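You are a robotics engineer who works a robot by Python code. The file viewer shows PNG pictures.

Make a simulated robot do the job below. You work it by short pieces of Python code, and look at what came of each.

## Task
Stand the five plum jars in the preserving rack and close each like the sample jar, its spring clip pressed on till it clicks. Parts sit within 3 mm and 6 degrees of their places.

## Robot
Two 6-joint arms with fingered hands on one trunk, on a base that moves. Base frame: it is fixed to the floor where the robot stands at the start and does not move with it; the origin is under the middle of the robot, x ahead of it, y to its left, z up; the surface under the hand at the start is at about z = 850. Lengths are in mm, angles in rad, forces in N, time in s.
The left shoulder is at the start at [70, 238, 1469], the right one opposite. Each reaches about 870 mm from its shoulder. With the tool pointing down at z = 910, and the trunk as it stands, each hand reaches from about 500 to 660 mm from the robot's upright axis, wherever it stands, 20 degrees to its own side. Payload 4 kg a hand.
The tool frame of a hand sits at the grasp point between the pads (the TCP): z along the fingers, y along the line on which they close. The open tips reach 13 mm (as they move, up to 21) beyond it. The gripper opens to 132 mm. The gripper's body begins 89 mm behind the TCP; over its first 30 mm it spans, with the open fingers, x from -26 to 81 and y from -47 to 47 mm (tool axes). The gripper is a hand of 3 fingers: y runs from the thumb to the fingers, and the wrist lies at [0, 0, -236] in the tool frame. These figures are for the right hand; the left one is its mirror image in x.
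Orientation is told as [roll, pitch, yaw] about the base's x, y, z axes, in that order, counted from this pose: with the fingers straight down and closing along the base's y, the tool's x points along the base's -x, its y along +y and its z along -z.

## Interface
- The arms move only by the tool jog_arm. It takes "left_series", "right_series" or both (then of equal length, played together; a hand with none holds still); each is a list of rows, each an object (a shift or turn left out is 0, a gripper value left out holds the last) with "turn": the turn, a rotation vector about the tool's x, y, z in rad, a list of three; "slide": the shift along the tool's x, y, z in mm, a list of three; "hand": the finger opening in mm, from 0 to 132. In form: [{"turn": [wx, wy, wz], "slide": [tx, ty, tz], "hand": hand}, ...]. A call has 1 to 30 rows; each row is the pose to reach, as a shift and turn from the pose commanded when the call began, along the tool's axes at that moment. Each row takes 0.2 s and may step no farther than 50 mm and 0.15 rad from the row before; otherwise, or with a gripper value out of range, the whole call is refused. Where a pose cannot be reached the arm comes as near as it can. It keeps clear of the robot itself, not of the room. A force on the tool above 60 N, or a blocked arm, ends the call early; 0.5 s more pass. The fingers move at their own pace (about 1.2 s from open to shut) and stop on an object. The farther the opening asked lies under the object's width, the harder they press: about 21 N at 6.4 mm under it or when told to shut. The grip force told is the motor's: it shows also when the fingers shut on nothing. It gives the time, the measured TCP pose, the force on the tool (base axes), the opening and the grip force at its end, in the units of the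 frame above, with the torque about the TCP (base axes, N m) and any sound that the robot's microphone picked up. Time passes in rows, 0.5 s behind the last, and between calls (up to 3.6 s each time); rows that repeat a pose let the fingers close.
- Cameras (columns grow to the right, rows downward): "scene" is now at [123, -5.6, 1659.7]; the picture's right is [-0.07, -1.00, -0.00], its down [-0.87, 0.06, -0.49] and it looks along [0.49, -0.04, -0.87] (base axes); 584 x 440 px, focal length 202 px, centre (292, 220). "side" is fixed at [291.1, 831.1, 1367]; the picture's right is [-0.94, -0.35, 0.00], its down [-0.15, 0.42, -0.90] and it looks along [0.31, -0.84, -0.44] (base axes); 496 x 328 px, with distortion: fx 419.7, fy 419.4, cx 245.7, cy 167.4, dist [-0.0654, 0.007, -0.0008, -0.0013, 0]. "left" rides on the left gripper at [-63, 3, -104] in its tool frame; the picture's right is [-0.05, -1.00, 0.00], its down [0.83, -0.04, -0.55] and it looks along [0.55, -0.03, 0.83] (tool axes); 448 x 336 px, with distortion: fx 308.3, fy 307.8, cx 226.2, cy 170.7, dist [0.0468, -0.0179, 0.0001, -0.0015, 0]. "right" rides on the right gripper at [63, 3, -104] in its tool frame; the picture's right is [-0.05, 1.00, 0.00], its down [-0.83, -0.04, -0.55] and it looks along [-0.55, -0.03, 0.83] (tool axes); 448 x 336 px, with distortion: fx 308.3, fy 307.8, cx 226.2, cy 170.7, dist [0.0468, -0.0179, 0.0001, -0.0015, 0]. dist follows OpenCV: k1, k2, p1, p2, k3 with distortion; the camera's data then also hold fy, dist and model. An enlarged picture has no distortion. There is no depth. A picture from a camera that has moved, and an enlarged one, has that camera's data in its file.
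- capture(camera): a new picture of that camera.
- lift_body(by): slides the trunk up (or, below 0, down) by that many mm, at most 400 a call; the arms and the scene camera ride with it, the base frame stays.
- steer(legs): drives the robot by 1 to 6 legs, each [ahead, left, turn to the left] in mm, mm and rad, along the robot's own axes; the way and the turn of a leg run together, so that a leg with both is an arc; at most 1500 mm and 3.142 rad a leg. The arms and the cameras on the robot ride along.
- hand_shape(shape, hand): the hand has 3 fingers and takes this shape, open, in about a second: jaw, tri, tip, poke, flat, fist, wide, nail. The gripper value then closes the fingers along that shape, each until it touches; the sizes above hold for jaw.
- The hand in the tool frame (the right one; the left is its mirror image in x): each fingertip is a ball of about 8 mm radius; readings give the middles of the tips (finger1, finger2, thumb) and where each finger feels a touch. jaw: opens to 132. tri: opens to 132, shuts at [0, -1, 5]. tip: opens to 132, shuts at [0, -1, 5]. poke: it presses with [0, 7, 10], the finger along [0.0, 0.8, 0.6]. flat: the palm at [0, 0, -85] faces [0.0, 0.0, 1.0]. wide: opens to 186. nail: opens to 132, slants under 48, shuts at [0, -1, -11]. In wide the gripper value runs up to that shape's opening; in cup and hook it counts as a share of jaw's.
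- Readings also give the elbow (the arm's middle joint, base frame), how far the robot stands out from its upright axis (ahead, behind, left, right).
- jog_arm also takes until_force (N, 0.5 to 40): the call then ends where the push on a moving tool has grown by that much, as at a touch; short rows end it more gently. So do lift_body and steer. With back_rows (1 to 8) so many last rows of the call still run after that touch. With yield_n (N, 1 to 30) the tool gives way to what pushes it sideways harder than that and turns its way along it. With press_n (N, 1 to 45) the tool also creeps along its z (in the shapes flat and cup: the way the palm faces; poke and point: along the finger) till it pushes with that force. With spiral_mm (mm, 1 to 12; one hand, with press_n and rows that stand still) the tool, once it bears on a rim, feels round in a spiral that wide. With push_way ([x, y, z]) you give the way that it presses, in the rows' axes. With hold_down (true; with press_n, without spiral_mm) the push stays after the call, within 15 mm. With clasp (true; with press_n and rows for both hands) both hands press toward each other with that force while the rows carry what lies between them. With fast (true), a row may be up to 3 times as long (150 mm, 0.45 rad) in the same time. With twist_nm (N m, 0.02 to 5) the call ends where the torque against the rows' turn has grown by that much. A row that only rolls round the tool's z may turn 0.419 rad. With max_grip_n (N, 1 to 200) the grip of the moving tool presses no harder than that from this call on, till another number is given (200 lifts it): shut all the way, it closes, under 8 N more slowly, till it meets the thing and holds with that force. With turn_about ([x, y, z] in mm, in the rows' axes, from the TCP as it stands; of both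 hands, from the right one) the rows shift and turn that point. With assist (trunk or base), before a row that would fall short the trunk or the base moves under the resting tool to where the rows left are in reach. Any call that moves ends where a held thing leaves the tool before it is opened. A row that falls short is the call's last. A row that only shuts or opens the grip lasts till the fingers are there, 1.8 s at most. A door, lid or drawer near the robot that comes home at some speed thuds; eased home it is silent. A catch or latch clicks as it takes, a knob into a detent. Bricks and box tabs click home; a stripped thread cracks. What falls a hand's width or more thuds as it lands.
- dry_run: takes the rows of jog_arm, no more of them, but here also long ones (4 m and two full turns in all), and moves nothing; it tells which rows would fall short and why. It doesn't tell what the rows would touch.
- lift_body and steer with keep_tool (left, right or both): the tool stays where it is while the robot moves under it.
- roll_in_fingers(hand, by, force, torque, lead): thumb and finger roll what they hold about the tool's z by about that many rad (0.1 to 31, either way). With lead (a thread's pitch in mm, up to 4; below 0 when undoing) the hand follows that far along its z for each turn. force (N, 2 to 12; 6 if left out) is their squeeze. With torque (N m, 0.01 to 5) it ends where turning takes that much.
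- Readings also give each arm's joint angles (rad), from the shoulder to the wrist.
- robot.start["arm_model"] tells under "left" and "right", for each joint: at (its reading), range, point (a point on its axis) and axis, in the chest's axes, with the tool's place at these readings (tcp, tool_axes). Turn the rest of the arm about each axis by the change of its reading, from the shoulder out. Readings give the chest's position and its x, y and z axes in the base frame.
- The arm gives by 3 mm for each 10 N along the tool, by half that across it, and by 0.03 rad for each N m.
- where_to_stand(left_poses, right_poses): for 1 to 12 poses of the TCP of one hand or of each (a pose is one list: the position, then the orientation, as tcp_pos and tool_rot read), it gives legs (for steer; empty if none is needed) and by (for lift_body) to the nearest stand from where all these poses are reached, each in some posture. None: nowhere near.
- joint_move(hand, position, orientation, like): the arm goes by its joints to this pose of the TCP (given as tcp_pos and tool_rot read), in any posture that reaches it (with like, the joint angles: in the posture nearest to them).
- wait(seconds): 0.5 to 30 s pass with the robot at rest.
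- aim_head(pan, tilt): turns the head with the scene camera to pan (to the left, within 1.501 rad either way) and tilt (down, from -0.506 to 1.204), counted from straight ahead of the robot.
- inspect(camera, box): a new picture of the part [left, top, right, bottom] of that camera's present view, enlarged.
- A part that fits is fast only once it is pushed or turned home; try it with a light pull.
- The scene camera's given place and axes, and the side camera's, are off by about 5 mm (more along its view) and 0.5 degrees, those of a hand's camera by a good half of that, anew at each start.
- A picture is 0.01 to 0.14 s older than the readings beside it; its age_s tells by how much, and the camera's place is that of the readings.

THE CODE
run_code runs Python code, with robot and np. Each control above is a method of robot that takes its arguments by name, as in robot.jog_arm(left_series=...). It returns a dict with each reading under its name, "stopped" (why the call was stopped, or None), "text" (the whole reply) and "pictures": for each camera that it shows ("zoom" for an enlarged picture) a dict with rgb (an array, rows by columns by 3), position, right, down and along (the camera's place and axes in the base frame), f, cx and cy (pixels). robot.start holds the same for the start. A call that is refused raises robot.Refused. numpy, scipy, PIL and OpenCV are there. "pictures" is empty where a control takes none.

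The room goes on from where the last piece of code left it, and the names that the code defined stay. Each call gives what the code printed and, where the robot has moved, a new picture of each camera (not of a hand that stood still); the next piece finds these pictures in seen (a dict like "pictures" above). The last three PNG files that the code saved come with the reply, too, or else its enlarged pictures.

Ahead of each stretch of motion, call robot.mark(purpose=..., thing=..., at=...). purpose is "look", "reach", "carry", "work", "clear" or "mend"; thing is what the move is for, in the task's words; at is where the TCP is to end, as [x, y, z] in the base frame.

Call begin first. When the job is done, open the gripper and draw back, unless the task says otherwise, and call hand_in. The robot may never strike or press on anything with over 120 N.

Request:
begin()

```text
The code runs in /workdir/runs/start0.
t: 0.0
left_tcp_pos: [617.8, 132.8, 1065.5]
left_tool_rot: [-0.002, 0.002, 0.002]
left_ft_force: [0.9, 0.7, -0.2]
left_wrist_torque: [0.05, 0.02, -0.01]
left_gripper_width: 131.8
left_grip_force: 0.1
left_shape: jaw
left_fingertips: [[-12.6, 74.0, 5.1], [11.8, 73.4, 5.2], [-0.3, -75.5, 4.1]]
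left_joint angles: [0.742, -0.211, 0.0, 1.063, -0.161, -1.81, 1.677]
left_elbow: [303.1, 171.9, 1255.9]
right_tcp_pos: [568.0, -254.0, 1084.3]
right_tool_rot: [0.0, -0.003, 0.001]
right_ft_force: [0.0, 0.2, 1.1]
right_wrist_torque: [0.03, 0.01, 0.0]
right_gripper_width: 132.0
right_grip_force: 0.0
right_shape: jaw
right_fingertips: [[12.1, 74.2, 4.7], [-12.7, 74.8, 4.8], [-0.6, -75.2, 4.0]]
right_joint angles: [0.562, 0.042, 0.0, 1.461, 0.038, -2.018, -1.578]
right_elbow: [266.9, -250.7, 1212.1]
trunk travel left (down, up): [-914.0, 26.0]
robot x, y, heading: [-1.5, 2.6, 0.002]
stands out: [706.0, 235.0, 302.0, 340.0]
chest position: [6.0, 0.2, 1469.0]
chest axes: [[1.0, 0.0, -0.0033], [0.0, 1.0, 0.0004], [0.0033, -0.0004, 1.0]]
head pan, tilt: [-0.073, 1.058]
at 0 s; pictures: scene, right, left, side
```

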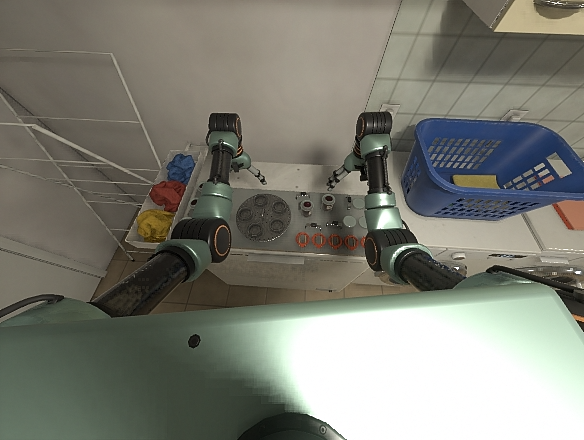

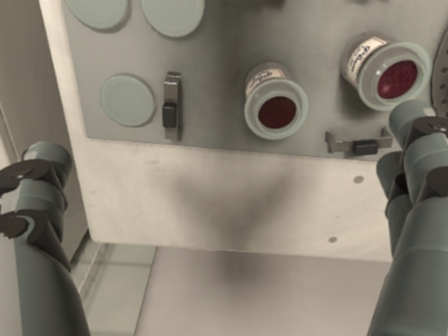

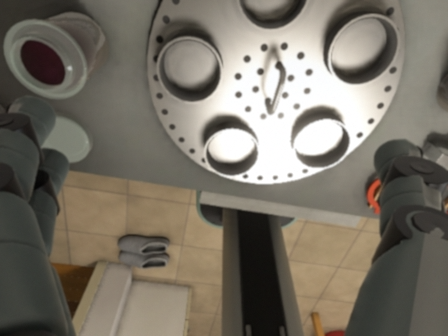

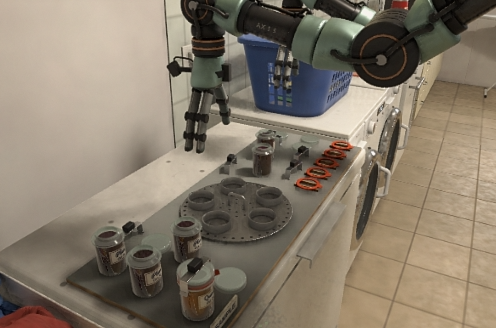

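```python
import json
print(robot.start.keys())
for k,v in robot.start['pictures'].items():
    print(k,{kk:(vv if kk!='rgb' else vv.shape) for kk,vv in v.items()})
print(robot.start['arm_model'])
r=robot.inspect(camera='side',box=[80,200,260,328])
print(r['text'])
r2=robot.inspect(camera='side',box=[200,110,370,230])
r3=robot.inspect(camera='scene',box=[180,160,400,270])
```

```text
dict_keys(['stopped', 'text', 't', 'left_tcp_pos', 'left_tool_rot', 'left_ft_force', 'left_wrist_torque', 'left_gripper_width', 'left_grip_force', 'left_shape', 'left_fingertips', 'left_joint angles', 'left_elbow', 'right_tcp_pos', 'right_tool_rot', 'right_ft_force', 'right_wrist_torque', 'right_gripper_width', 'right_grip_force', 'right_shape', 'right_fingertips', 'right_joint angles', 'right_elbow', 'trunk travel left (down, up)', 'robot x, y, heading', 'stands out', 'chest position', 'chest axes', 'head pan, tilt', 'pictures', 'arm_model'])
scene {'position': array([ 123. ,   -5.6, 1659.7]), 'right': array([-7.350e-02, -9.973e-01, -1.000e-04]), 'down': array([-0.8703,  0.0642, -0.4882]), 'along': array([ 0.4869, -0.0358, -0.8727]), 'f': 202.4, 'cx': 292.0, 'cy': 220.0, 'age_s': 0.071, 'rgb': (440, 584, 3)}
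right {'position': array([ 503. , -250.1, 1188.5]), 'right': array([ 0.0501,  0.9987, -0.0024]), 'down': array([ 0.8299, -0.0402,  0.5565]), 'along': array([ 0.5557, -0.0299, -0.8308]), 'f': 308.3, 'cx': 226.2, 'cy': 170.7, 'fy': 307.8, 'dist': array([ 0.0468, -0.0179,  0.0001, -0.0015,  0.    ]), 'model': 'radial', 'age_s': 0.093, 'rgb': (336, 448, 3)}
left {'position': array([ 681.2,  135.6, 1169.2]), 'right': array([ 5.200e-02, -9.987e-01,  2.000e-04]), 'down': array([-0.8305, -0.0432,  0.5554]), 'along': array([-0.5546, -0.029 , -0.8317]), 'f': 308.3, 'cx': 226.2, 'cy': 170.7, 'fy': 307.8, 'dist': array([ 0.0468, -0.0179,  0.0001, -0.0015,  0.    ]), 'model': 'radial', 'age_s': 0.084, 'rgb': (336, 448, 3)}
side {'position': array([ 291.1,  831.1, 1367. ]), 'right': array([-0.9385, -0.3454,  0.    ]), 'down': array([-0.1535,  0.4173, -0.8957]), 'along': array([ 0.3093, -0.8406, -0.4446]), 'f': 419.7, 'cx': 245.7, 'cy': 167.4, 'fy': 419.4, 'dist': array([-0.0654,  0.007 , -0.0008, -0.0013,  0.    ]), 'model': 'radial', 'age_s': 0.083, 'rgb': (328, 496, 3)}
{'left': {'at': [0.74107, -0.21084, 0.0, 1.06308, -0.1597, -1.81026, 1.67691], 'range': [[-1.15192, 2.96706], [-0.40143, 2.56563], [0.0, 0.0], [0.03491, 2.51327], [-2.86234, 2.86234], [-2.00713, 2.00713], [-3.00197, 3.00197]], 'point': [[65.2, 168.4, 0.6], [65.2, 238.2, 0.6], [128.9, 218.1, -68.6], [299.5, 171.1, -209.7], [403.6, 155.3, -213.9], [610.5, 133.5, -161.9], [610.8, 133.5, -216.9]], 'axis': [[0.0, -1.0, 0.0004], [0.7355, 0.0002, 0.6775], [0.0, 0.0, 0.0], [-0.1418, -0.9778, 0.1543], [-0.9648, 0.1017, -0.2424], [-0.1048, -0.9945, 0.0], [-0.0053, 0.0006, 1.0]], 'slides': [False, False, False, False, False, False, False], 'tcp': [611.8, 133.4, -398.2], 'tool_axes': [[-1.0, -0.0011, -0.0053], [-0.0011, 1.0, -0.0006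], [0.0053, -0.0006, -1.0]]}, 'right': {'at': [0.56147, 0.04171, 0.0, 1.45997, 0.03857, -2.01673, -1.57778], 'range': [[-1.15192, 2.96706], [-0.40143, 2.56563], [0.0, 0.0], [0.03491, 2.51327], [-2.86234, 2.86234], [-2.00713, 2.00713], [-3.00197, 3.00197]], 'point': [[65.2, -167.3, 0.7], [65.2, -237.1, 0.7], [116.6, -241.2, -80.4], [261.9, -250.6, -253.8], [365.7, -252.3, -236.4], [558.5, -253.2, -142.3], [558.9, -253.3, -197.3]], 'axis': [[0.0, -1.0, 0.0004], [-0.8447, -0.0002, -0.5352], [0.0, 0.0, 0.0], [-0.0223, -0.9991, 0.0355], [0.8987, -0.0044, 0.4386], [-0.0054, -1.0, 0.0009], [0.0081, -0.0009, -1.0]], 'slides': [False, False, False, False, False, False, False], 'tcp': [560.4, -253.4, -378.6], 'tool_axes': [[-1.0, -0.0016, -0.0081], [-0.0016, 1.0, -0.001], [0.0081, -0.0009, -1.0]]}}
2.47 times; it has an f, cx and cy of its own
at 0 s; pictures: 002_zoom.png, 003_zoom.png, 004_zoom.png
```

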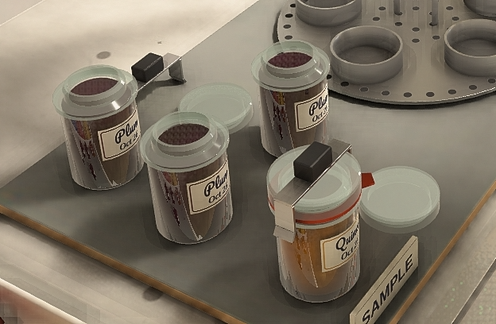

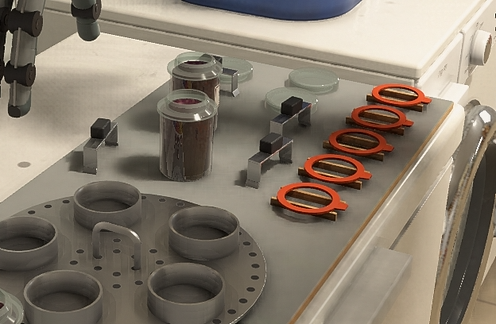

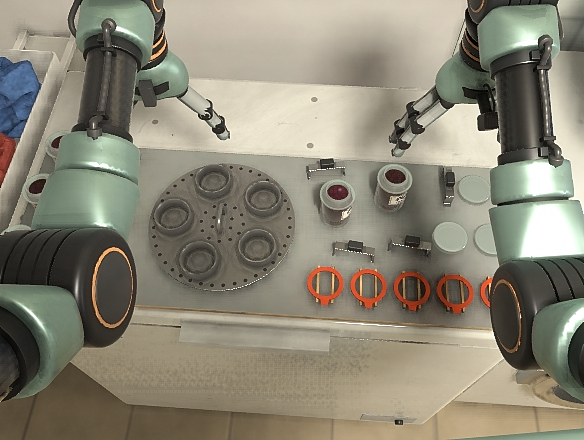

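```python
from PIL import Image
import cv2
def zoom(cam,box,name=None,scale=2):
    r=robot.inspect(camera=cam,box=box)
    p=r['pictures']['zoom']
    if name:
        im=Image.fromarray(p['rgb'])
        im=im.resize((int(im.width*scale),int(im.height*scale)),Image.LANCZOS)
        im.save(name)
    return p
Z={}
Z['samp']=zoom('side',[160,248,243,328],'samp.png')
Z['clipL']=zoom('side',[90,205,173,260],'clipL.png')
Z['rings']=zoom('side',[280,135,363,195],'rings.png')
for k,p in Z.items(): print(k,{kk:(vv if kk!='rgb' else vv.shape) for kk,vv in p.items()})
```

```text
samp {'position': array([ 291.1,  831.1, 1367. ]), 'right': array([-0.9385, -0.3454,  0.    ]), 'down': array([-0.1535,  0.4173, -0.8957]), 'along': array([ 0.3093, -0.8406, -0.4446]), 'f': 1662.6, 'cx': 424.8, 'cy': -320.7, 'age_s': 0.083, 'rgb': (324, 496, 3)}
clipL {'position': array([ 291.1,  831.1, 1367. ]), 'right': array([-0.9385, -0.3454,  0.    ]), 'down': array([-0.1535,  0.4173, -0.8957]), 'along': array([ 0.3093, -0.8406, -0.4446]), 'f': 2426.9, 'cx': 913.5, 'cy': -218.3, 'age_s': 0.083, 'rgb': (324, 496, 3)}
rings {'position': array([ 291.1,  831.1, 1367. ]), 'right': array([-0.9385, -0.3454,  0.    ]), 'down': array([-0.1535,  0.4173, -0.8957]), 'along': array([ 0.3093, -0.8406, -0.4446]), 'f': 2252.1, 'cx': -160.9, 'cy': 174.8, 'age_s': 0.083, 'rgb': (324, 496, 3)}
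at 0 s; pictures: samp.png, clipL.png, rings.png
```

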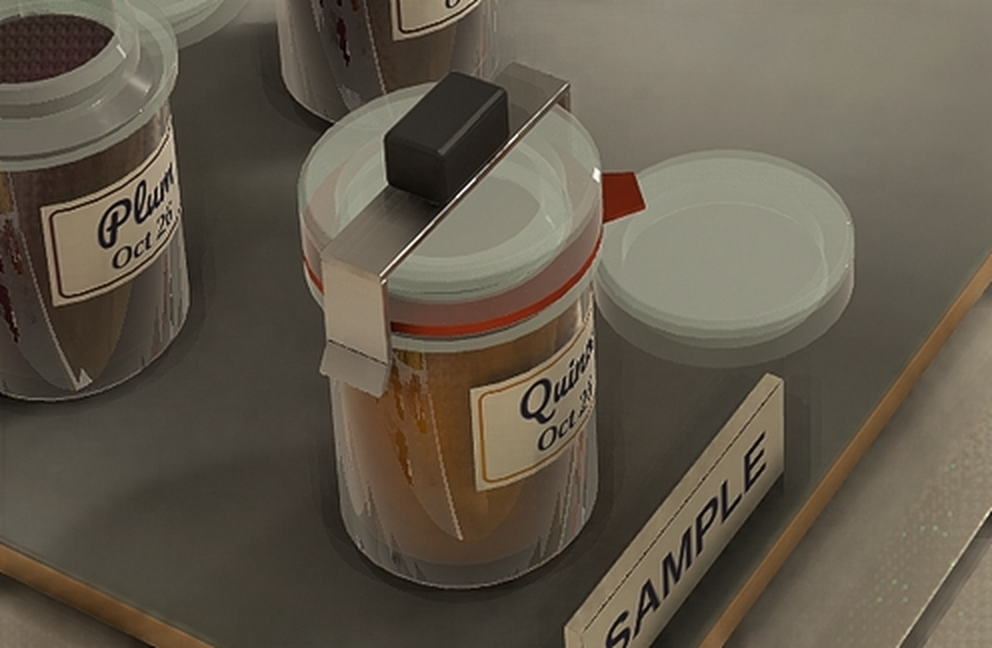

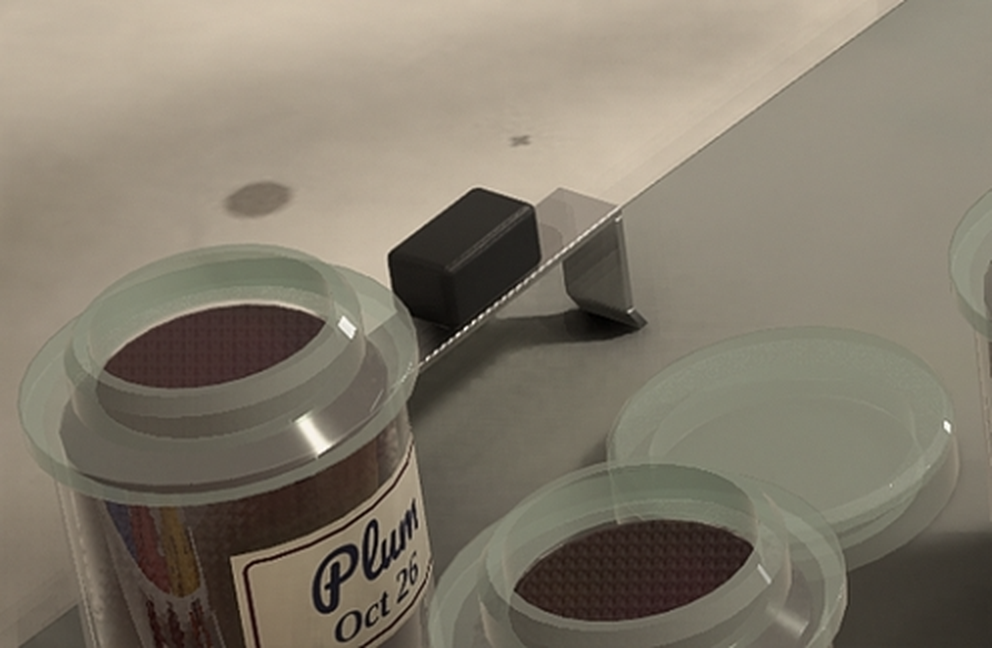

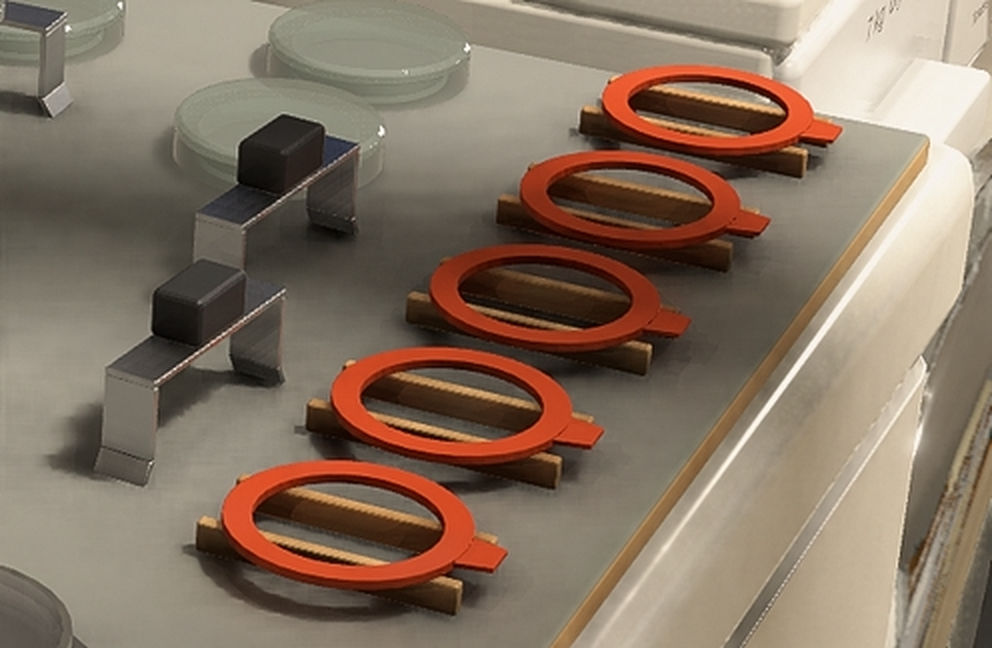

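```python
def ray(p,u,v):
    f=p['f']; fy=p.get('fy',f)
    x=(u-p['cx'])/f; y=(v-p['cy'])/fy
    if 'dist' in p and p.get('dist') is not None:
        K=np.array([[f,0,p['cx']],[0,fy,p['cy']],[0,0,1.]])
        q=cv2.undistortPoints(np.array([[[u,v]]],float),K,np.array(p['dist'],float))[0,0]
        x,y=q
    d=np.array(p['along'])+x*np.array(p['right'])+y*np.array(p['down'])
    return np.array(p['position'],float),d/np.linalg.norm(d)
def onz(p,u,v,z):
    o,d=ray(p,u,v); return o+d*(z-o[2])/d[2]
def proj(p,P):
    P=np.atleast_2d(np.array(P,float))-np.array(p['position'])
    c=np.stack([P@np.array(p['right']),P@np.array(p['down']),P@np.array(p['along'])],1)
    f=p['f']; fy=p.get('fy',f)
    x=c[:,0]/c[:,2]; y=c[:,1]/c[:,2]
    if 'dist' in p and p.get('dist') is not None:
        k1,k2,p1,p2,k3=p['dist']; r2=x*x+y*y; g=1+k1*r2+k2*r2*r2+k3*r2**3
        x,y=x*g+2*p1*x*y+p2*(r2+2*x*x), y*g+p1*(r2+2*y*y)+2*p2*x*y
    return np.stack([x*f+p['cx'],y*fy+p['cy']],1)
def tri(*obs):
    A=np.zeros((3,3));b=np.zeros(3);rs=[]
    for p,u,v in obs:
        o,d=ray(p,u,v); M=np.eye(3)-np.outer(d,d); A+=M;b+=M@o; rs.append((o,d))
    X=np.linalg.solve(A,b)
    return X,[float(np.linalg.norm(np.cross(X-o,d))) for o,d in rs]
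Z['sc_rack']=zoom('scene',[230,180,327,253],'a.png')
Z['sc_mid']=zoom('scene',[285,180,382,253],'b.png')
Z['sc_left']=zoom('scene',[160,175,257,248],'c.png')
for k,p in Z.items(): print(k,p['f'],p['cx'],p['cy'],p['rgb'].shape)
```

```text
samp 1662.6 424.8 -320.7 (324, 496, 3)
clipL 2426.9 913.5 -218.3 (324, 496, 3)
rings 2252.1 -160.9 174.8 (324, 496, 3)
sc_rack 1218.8 373.3 241.1 (440, 584, 3)
sc_mid 1218.8 42.1 241.1 (440, 584, 3)
sc_left 1218.8 794.7 271.2 (440, 584, 3)
at 0 s; pictures: a.png, b.png, c.png
```

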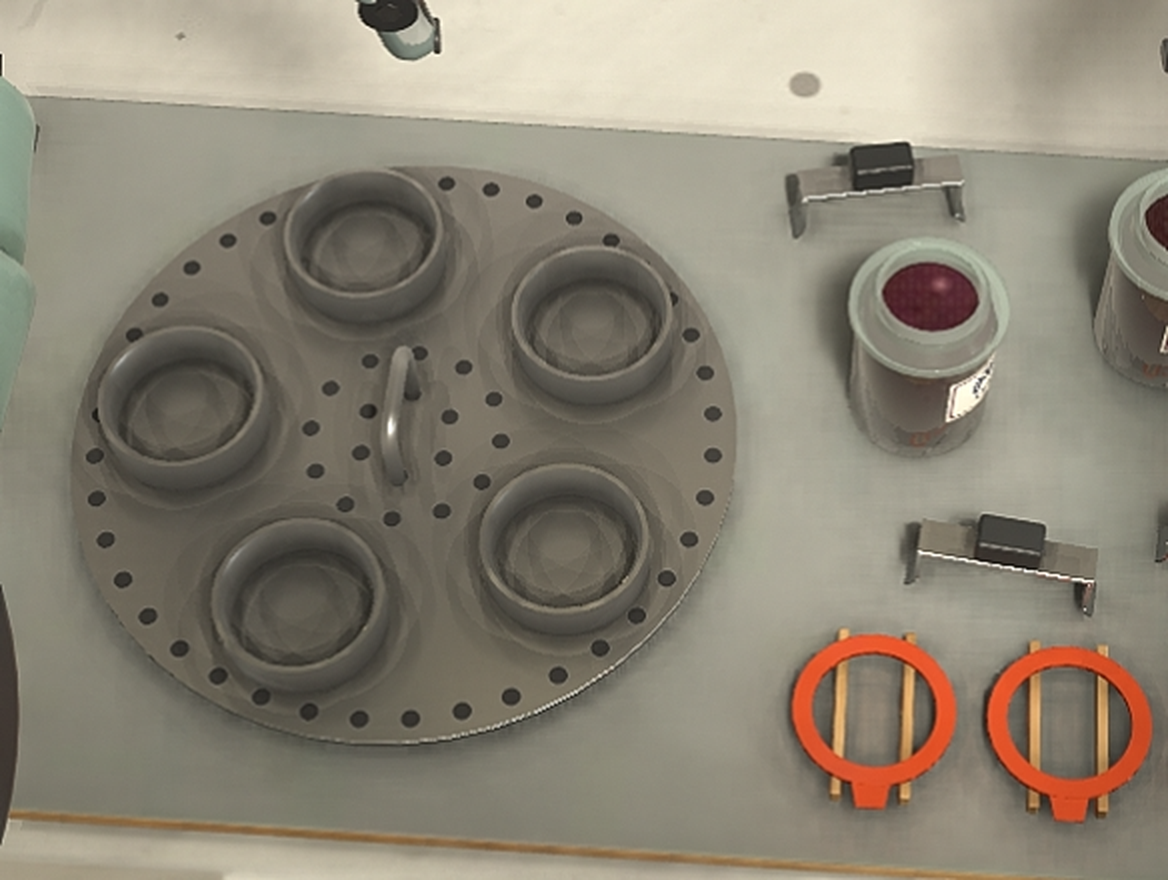

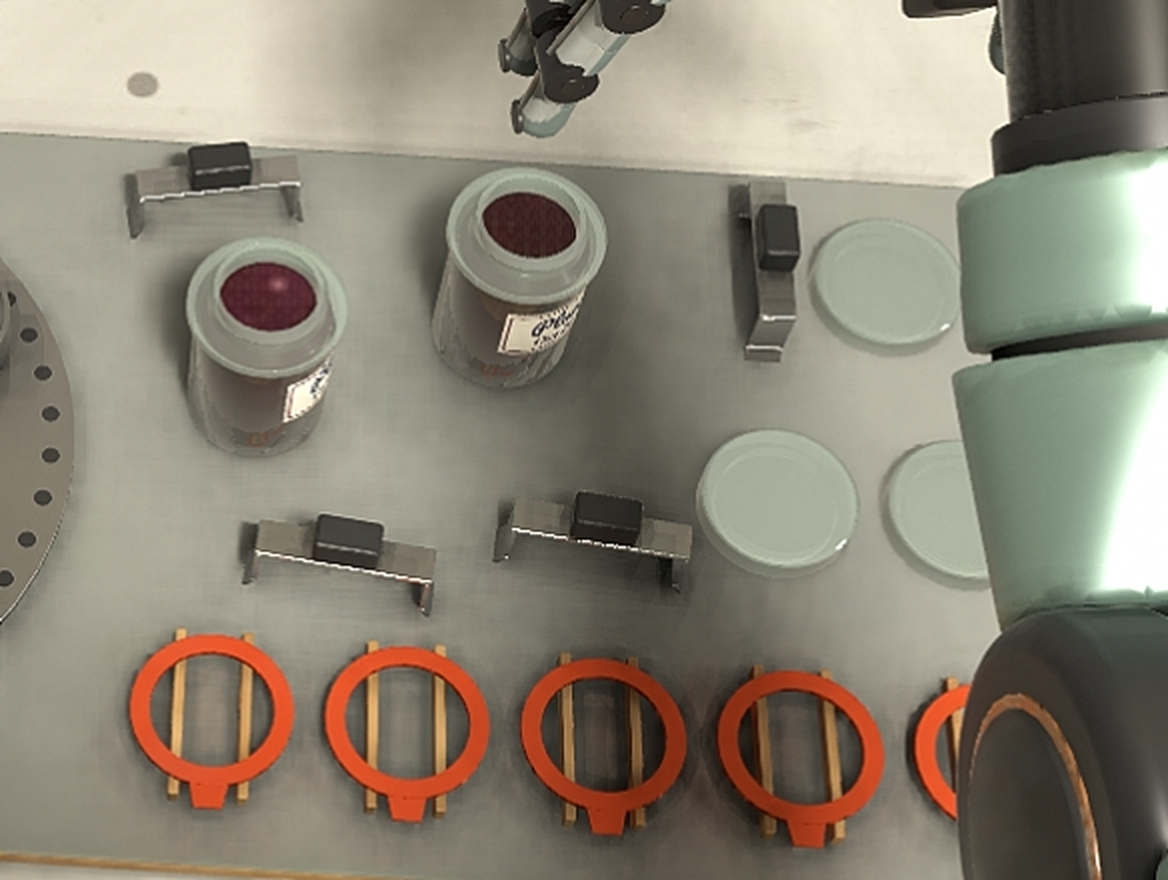

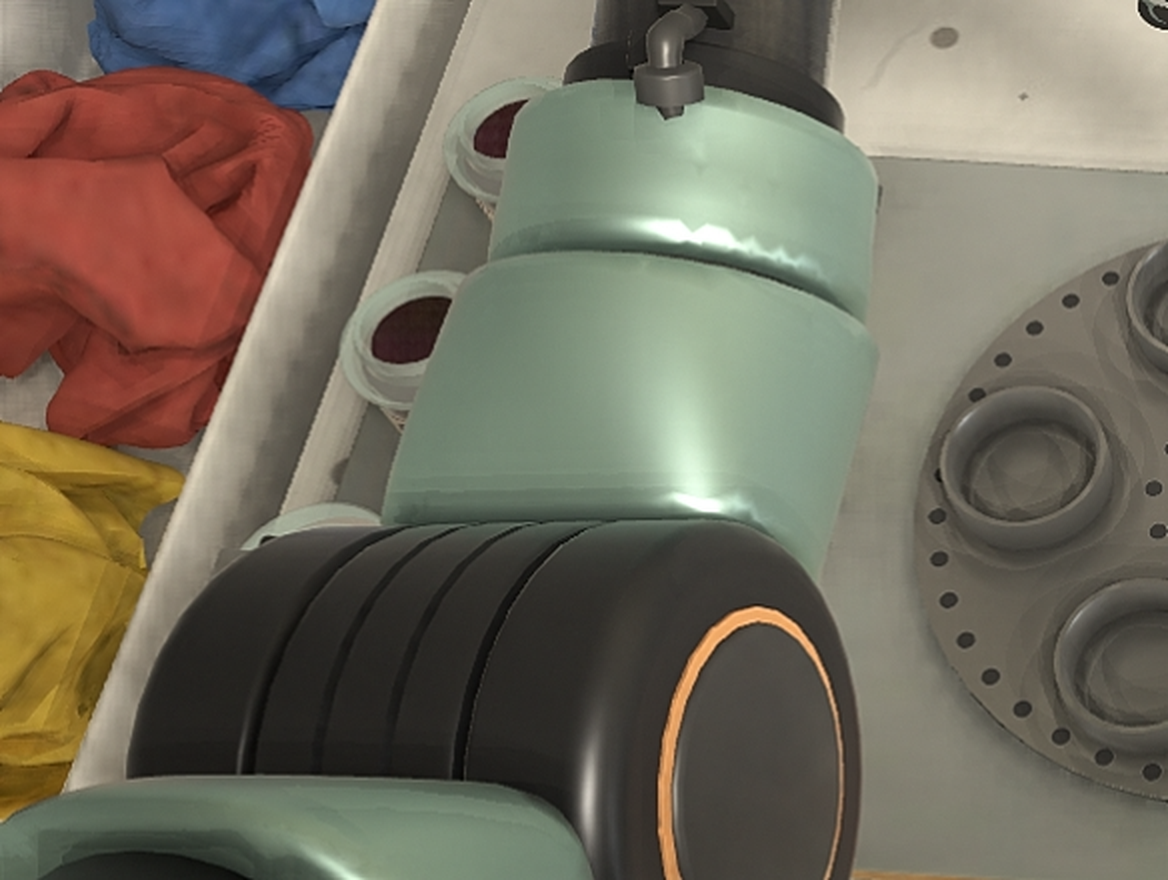

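```python
Z['l_rack']=zoom('left',[140,0,410,202],'a.png',2.5)
Z['r_jars']=zoom('right',[224,20,448,188],'b.png',2.5)
Z['r_lids']=zoom('right',[40,0,264,168],'c.png',2.5)
for k,p in Z.items(): print(k,p['f'],p['cx'],p['cy'],p['rgb'].shape)
```

```text
samp 1662.6 424.8 -320.7 (324, 496, 3)
clipL 2426.9 913.5 -218.3 (324, 496, 3)
rings 2252.1 -160.9 174.8 (324, 496, 3)
sc_rack 1218.8 373.3 241.1 (440, 584, 3)
sc_mid 1218.8 42.1 241.1 (440, 584, 3)
sc_left 1218.8 794.7 271.2 (440, 584, 3)
l_rack 512.6 144.1 280.6 (333, 448, 3)
r_jars 615.1 8.3 298.1 (333, 448, 3)
r_lids 617.5 369.4 338.1 (333, 448, 3)
at 0 s; pictures: a.png, b.png, c.png
```

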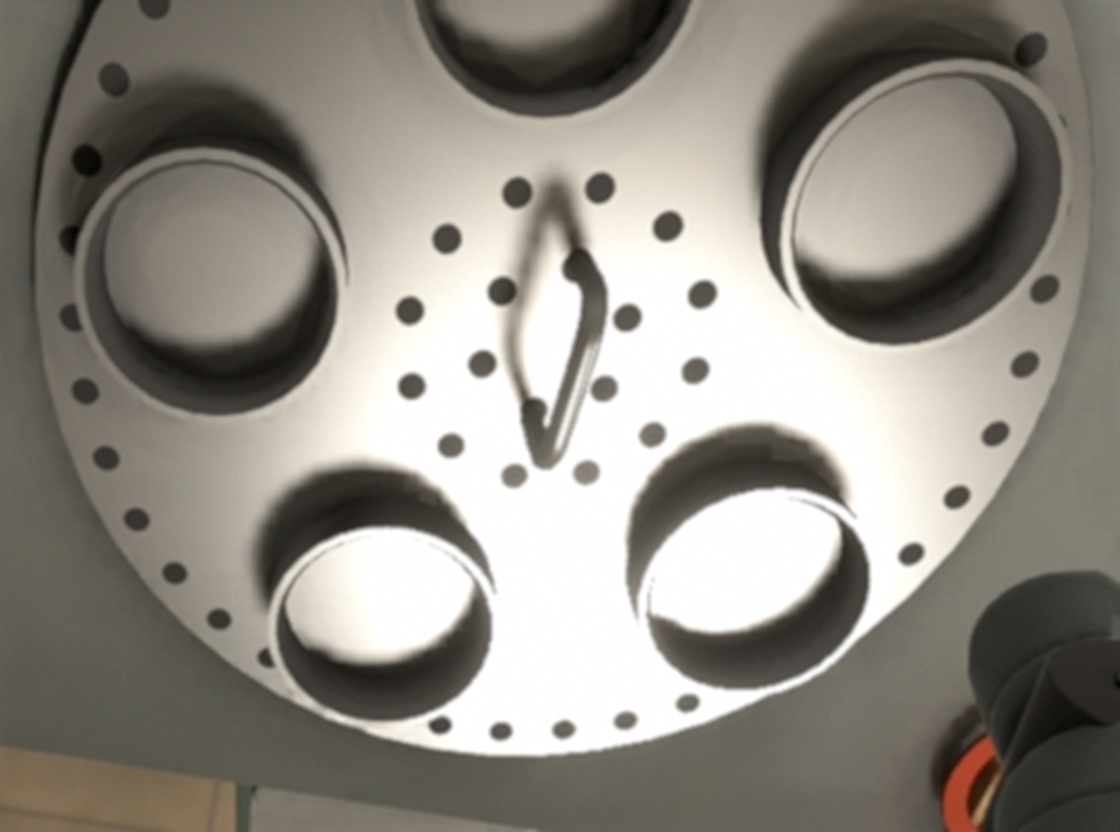

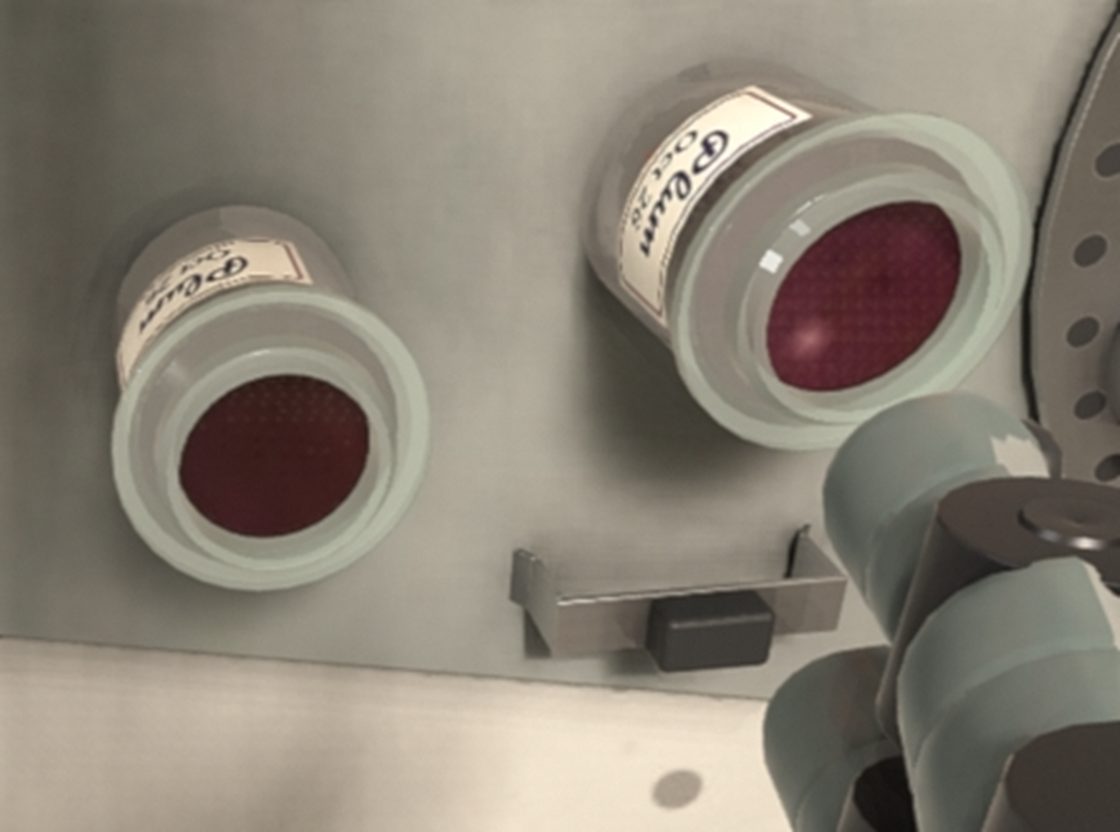

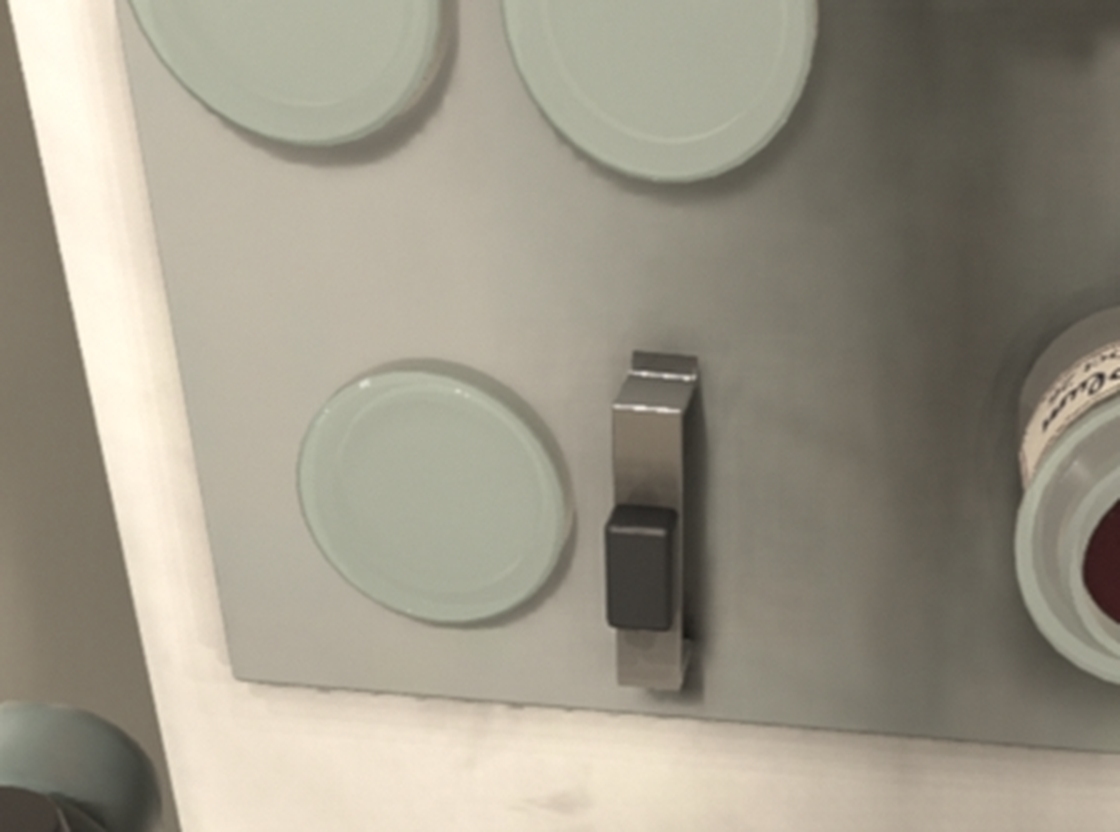

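```python
Z['sd_rack']=zoom('side',[172,168,300,252],'a.png',2.3)
Z['sd_jars']=zoom('side',[215,120,315,186],'b.png',2.3)
Z['sd_left']=zoom('side',[85,208,213,306],'c.png',2.3)
for k,p in Z.items(): print(k,p['f'],p['cx'],p['cy'],p['rgb'].shape)
```

```text
samp 1662.6 424.8 -320.7 (324, 496, 3)
clipL 2426.9 913.5 -218.3 (324, 496, 3)
rings 2252.1 -160.9 174.8 (324, 496, 3)
sc_rack 1218.8 373.3 241.1 (440, 584, 3)
sc_mid 1218.8 42.1 241.1 (440, 584, 3)
sc_left 1218.8 794.7 271.2 (440, 584, 3)
l_rack 512.6 144.1 280.6 (333, 448, 3)
r_jars 615.1 8.3 298.1 (333, 448, 3)
r_lids 617.5 369.4 338.1 (333, 448, 3)
sd_rack 1610.6 285.3 -2.4 (324, 496, 3)
sd_jars 2054.7 153.0 232.7 (324, 496, 3)
sd_left 1355.8 564.3 -131.7 (324, 496, 3)
at 0 s; pictures: a.png, b.png, c.png
```

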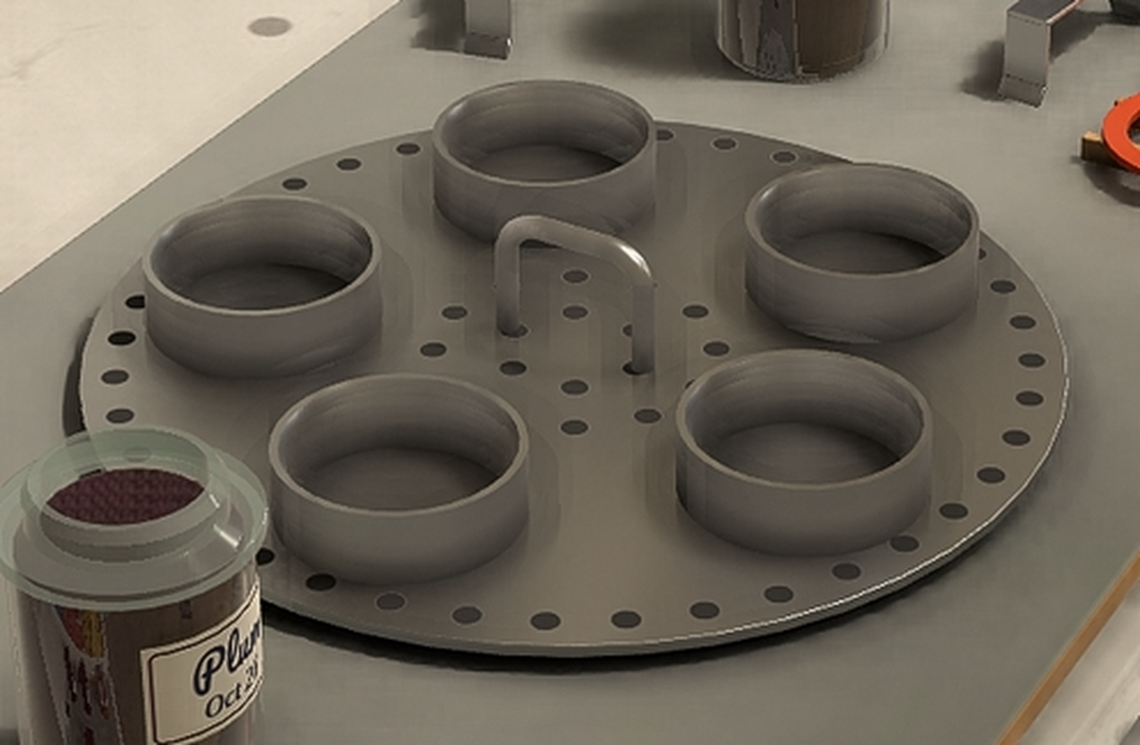

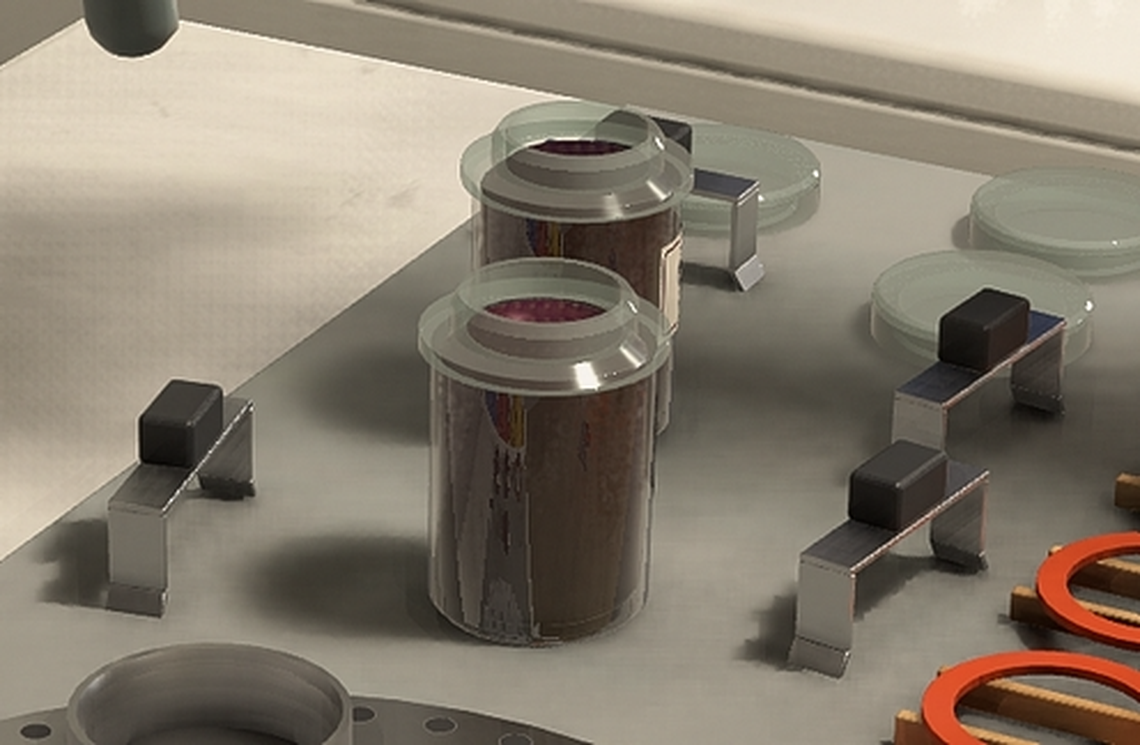

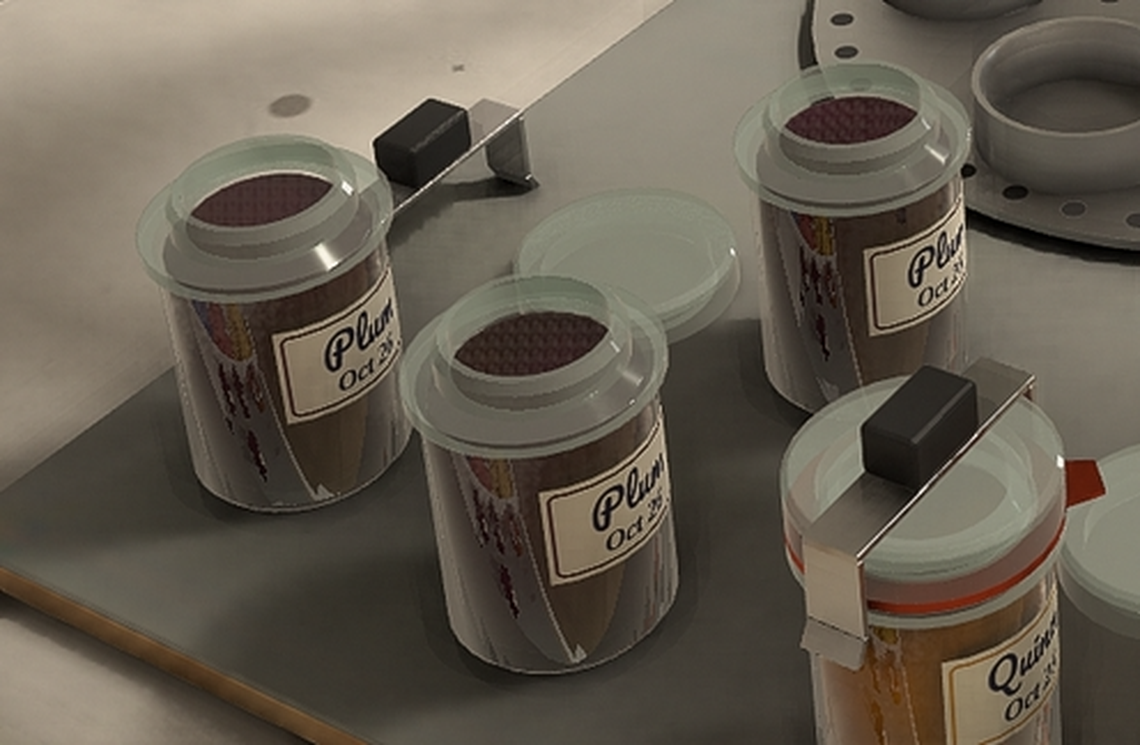

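```python
from scipy import ndimage as ndi
from scipy.optimize import least_squares
from scipy.spatial.transform import Rotation as Rot
def refine_blob(p,u,v,rad=7):
    g=cv2.cvtColor(p['rgb'],cv2.COLOR_RGB2GRAY).astype(float)
    for it in range(3):
        x0,y0=int(round(u)),int(round(v))
        w=g[y0-rad:y0+rad+1,x0-rad:x0+rad+1]
        yy,xx=np.mgrid[y0-rad:y0+rad+1,x0-rad:x0+rad+1]
        m=(xx-u)**2+(yy-v)**2<=rad*rad
        edge=m&((xx-u)**2+(yy-v)**2>=(rad-1.5)**2)
        bg=np.median(w[edge]); lo=np.percentile(w[m],5)
        wt=np.clip((bg-w)/(bg-lo+1e-6)-0.3,0,0.5)*m
        u=(wt*xx).sum()/wt.sum(); v=(wt*yy).sum()/wt.sum()
    return u,v
def S(pts,s): return [((u+.5)/s-.5,(v+.5)/s-.5) for u,v in pts]
sc=S([(447,183),(491,190),(534,201),(574,218),(691,335),(705,373),(713,414),(713,455),(705,497),(689,539),(666,578),(600,648),(558,675),(511,696),(462,711),(410,719),(359,719),(309,711),(179,648),(147,616),(123,579),(105,539),(96,498),(95,456),(160,299),(192,268),(228,241),(268,218),(370,361),(464,367),(494,399),(501,441),(482,481),(441,511),(392,518),(345,504),(315,471),(311,428),(331,388),(450,416),(443,458),(360,453),(368,411)],2)
sd=S([(408,149),(349,164),(294,184),(121,338),(115,377),(120,415),(320,582),(390,601),(467,615),(545,621),(626,619),(705,610),(778,594),(846,571),(953,510),(991,475),(1016,437),(1029,398),(1031,360),(1022,322),(1002,287),(724,144),(784,157),(575,276),(575,312),(454,312),(433,349),(513,368),(575,387),(575,427),(647,416),(716,348),(695,311)],2.3)
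lf=S([(114,79),(87,160),(84,391),(106,458),(136,519),(175,572),(218,619),(501,731),(563,729),(625,720),(687,703),(911,553),(957,496),(995,433),(1024,364),(1044,289),(517,192),(600,187),(667,226),(703,294),(695,370),(652,434),(586,472),(514,475),(450,445),(411,386),(409,310),(447,238),(501,291),(482,363),(604,388),(627,317)],2.5)
H={}
for k,pts,rad in (('sc_rack',sc,7),('sd_rack',sd,9),('l_rack',lf,9)):
    H[k]=np.array([refine_blob(Z[k],u,v,rad) for u,v in pts])
    print(k,np.abs(H[k]-np.array(pts)).max(0))
for z in (855,860,865,870):
    W={k:np.array([onz(Z[k],u,v,z) for u,v in H[k]]) for k in H}
    out=[]
    for k in W:
        P=W[k][:,:2]; c=P.mean(0); 
        rr=np.linalg.norm(P-c,axis=1); o=rr>80
        f=least_squares(lambda x:np.linalg.norm(P[o]-x[:2],axis=1)-x[2],[*c,120])
        out.append((k,f.x.round(1),f.fun.std().round(2)))
    print(z,out)
```

```text
sc_rack [0.73917254 0.49582895]
sd_rack [0.89756038 3.89737668]
l_rack [1.6624433  0.97716545]
855 [('sc_rack', array([602.7,  90.3, 118.2]), np.float64(0.36)), ('sd_rack', array([595.8,  64.8, 118.8]), np.float64(0.85)), ('l_rack', array([581.7,  82.5, 118.5]), np.float64(0.17))]
860 [('sc_rack', array([599.7,  89.7, 117.5]), np.float64(0.36)), ('sd_rack', array([592.8,  72.3, 117.7]), np.float64(0.84)), ('l_rack', array([583.3,  83.3, 116.6]), np.float64(0.17))]
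865 [('sc_rack', array([596.8,  89.1, 116.7]), np.float64(0.36)), ('sd_rack', array([589.8,  79.7, 116.5]), np.float64(0.84)), ('l_rack', array([584.9,  84.2, 114.8]), np.float64(0.17))]
870 [('sc_rack', array([593.8,  88.5, 116. ]), np.float64(0.35)), ('sd_rack', array([586.8,  87.2, 115.3]), np.float64(0.83)), ('l_rack', array([586.5,  85. , 112.9]), np.float64(0.17))]
at 0 s; pictures: none, as the robot has not moved
```

```python
def Rtool(rpy):
    return Rot.from_euler('xyz',rpy).as_matrix()@np.diag([-1.,1,-1])
st=robot.start
def tips(rd,h):
    R=Rtool(rd[h+'_tool_rot']); return np.array(rd[h+'_tcp_pos'])+np.array(rd[h+'_fingertips'])@R.T
def show(p,name,pts=None,curves=None,scale=2,labels=None,crop=None):
    im=cv2.resize(p['rgb'],None,fx=scale,fy=scale,interpolation=cv2.INTER_CUBIC)
    cols=[(0,255,0),(255,255,0),(0,255,255),(255,0,255),(80,160,255),(255,255,255)]
    def T(P): return ((proj(p,P)+.5)*scale-.5)
    if curves:
        for i,c in enumerate(curves):
            q=T(c)
            if np.abs(q).max()<1e5:
                cv2.polylines(im,[np.round(q*16).astype(np.int32)],False,cols[i%6],1,cv2.LINE_AA,4)
    if pts is not None:
        for i,q in enumerate(T(pts)):
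            if np.abs(q).max()<1e5:
                cv2.drawMarker(im,tuple(int(round(a)) for a in q),(0,255,0),cv2.MARKER_CROSS,9,1)
                if labels: cv2.putText(im,str(labels[i]),(int(q[0])+4,int(q[1])-4),0,0.5,(255,255,0),1)
    if crop: im=im[crop[1]:crop[3],crop[0]:crop[2]]
    if name: Image.fromarray(im).save(name)
    return im
def circ(c,r,n=72):
    t=np.linspace(0,2*np.pi,n); return np.array(c,float)+np.stack([r*np.cos(t),r*np.sin(t),0*t],1)
def ball(p,c,r=8):
    d=np.array(c)-p['position']; d/=np.linalg.norm(d); a=np.cross(d,[0.1,0.2,1]); a/=np.linalg.norm(a); b=np.cross(d,a)
    t=np.linspace(0,2*np.pi,40); return np.array(c)+r*(np.outer(np.cos(t),a)+np.outer(np.sin(t),b))
TP=np.vstack([tips(st,'left'),tips(st,'right')]); print(TP)
print(proj(st['pictures']['scene'],TP),proj(st['pictures']['side'],TP))
Z['sc_tips']=zoom('scene',[240,140,345,219])
Z['sd_tips']=zoom('side',[165,50,325,160])
show(Z['sc_tips'],'a.png',curves=[ball(Z['sc_tips'],t) for t in TP])
show(Z['sd_tips'],'b.png',curves=[ball(Z['sd_tips'],t) for t in TP],scale=2.5)
a=show(st['pictures']['left'],None,curves=[ball(st['pictures']['left'],t) for t in TP[:3]],scale=2)
b=show(st['pictures']['right'],None,curves=[ball(st['pictures']['right'],t) for t in TP[3:]],scale=2)
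Image.fromarray(np.vstack([a,b])).save('c.png')
```

```text
[[ 630.24147444  206.81468297 1060.22682081]
 [ 605.84257484  206.1656851  1060.17682118]
 [ 618.24311683   57.29268622 1061.550416  ]
 [ 555.83996048 -179.81212294 1079.5637212 ]
 [ 580.63953648 -179.18732306 1079.53812154]
 [ 568.68719696 -329.1993504  1080.301818  ]]
[[225.8906867  184.12627549]
 [225.5084196  189.28209159]
 [265.6486151  184.10107307]
 [331.73331144 190.71128768]
 [330.40764887 185.26608864]
 [371.94921793 185.32316648]] [[189.49779227 146.71961746]
 [201.74069997 148.46711538]
 [226.90514438 120.38674565]
 [285.45278867  86.45879843]
 [275.97956453  85.60049112]
 [294.97692501  72.5111559 ]]
at 0 s; pictures: a.png, b.png, c.png
```

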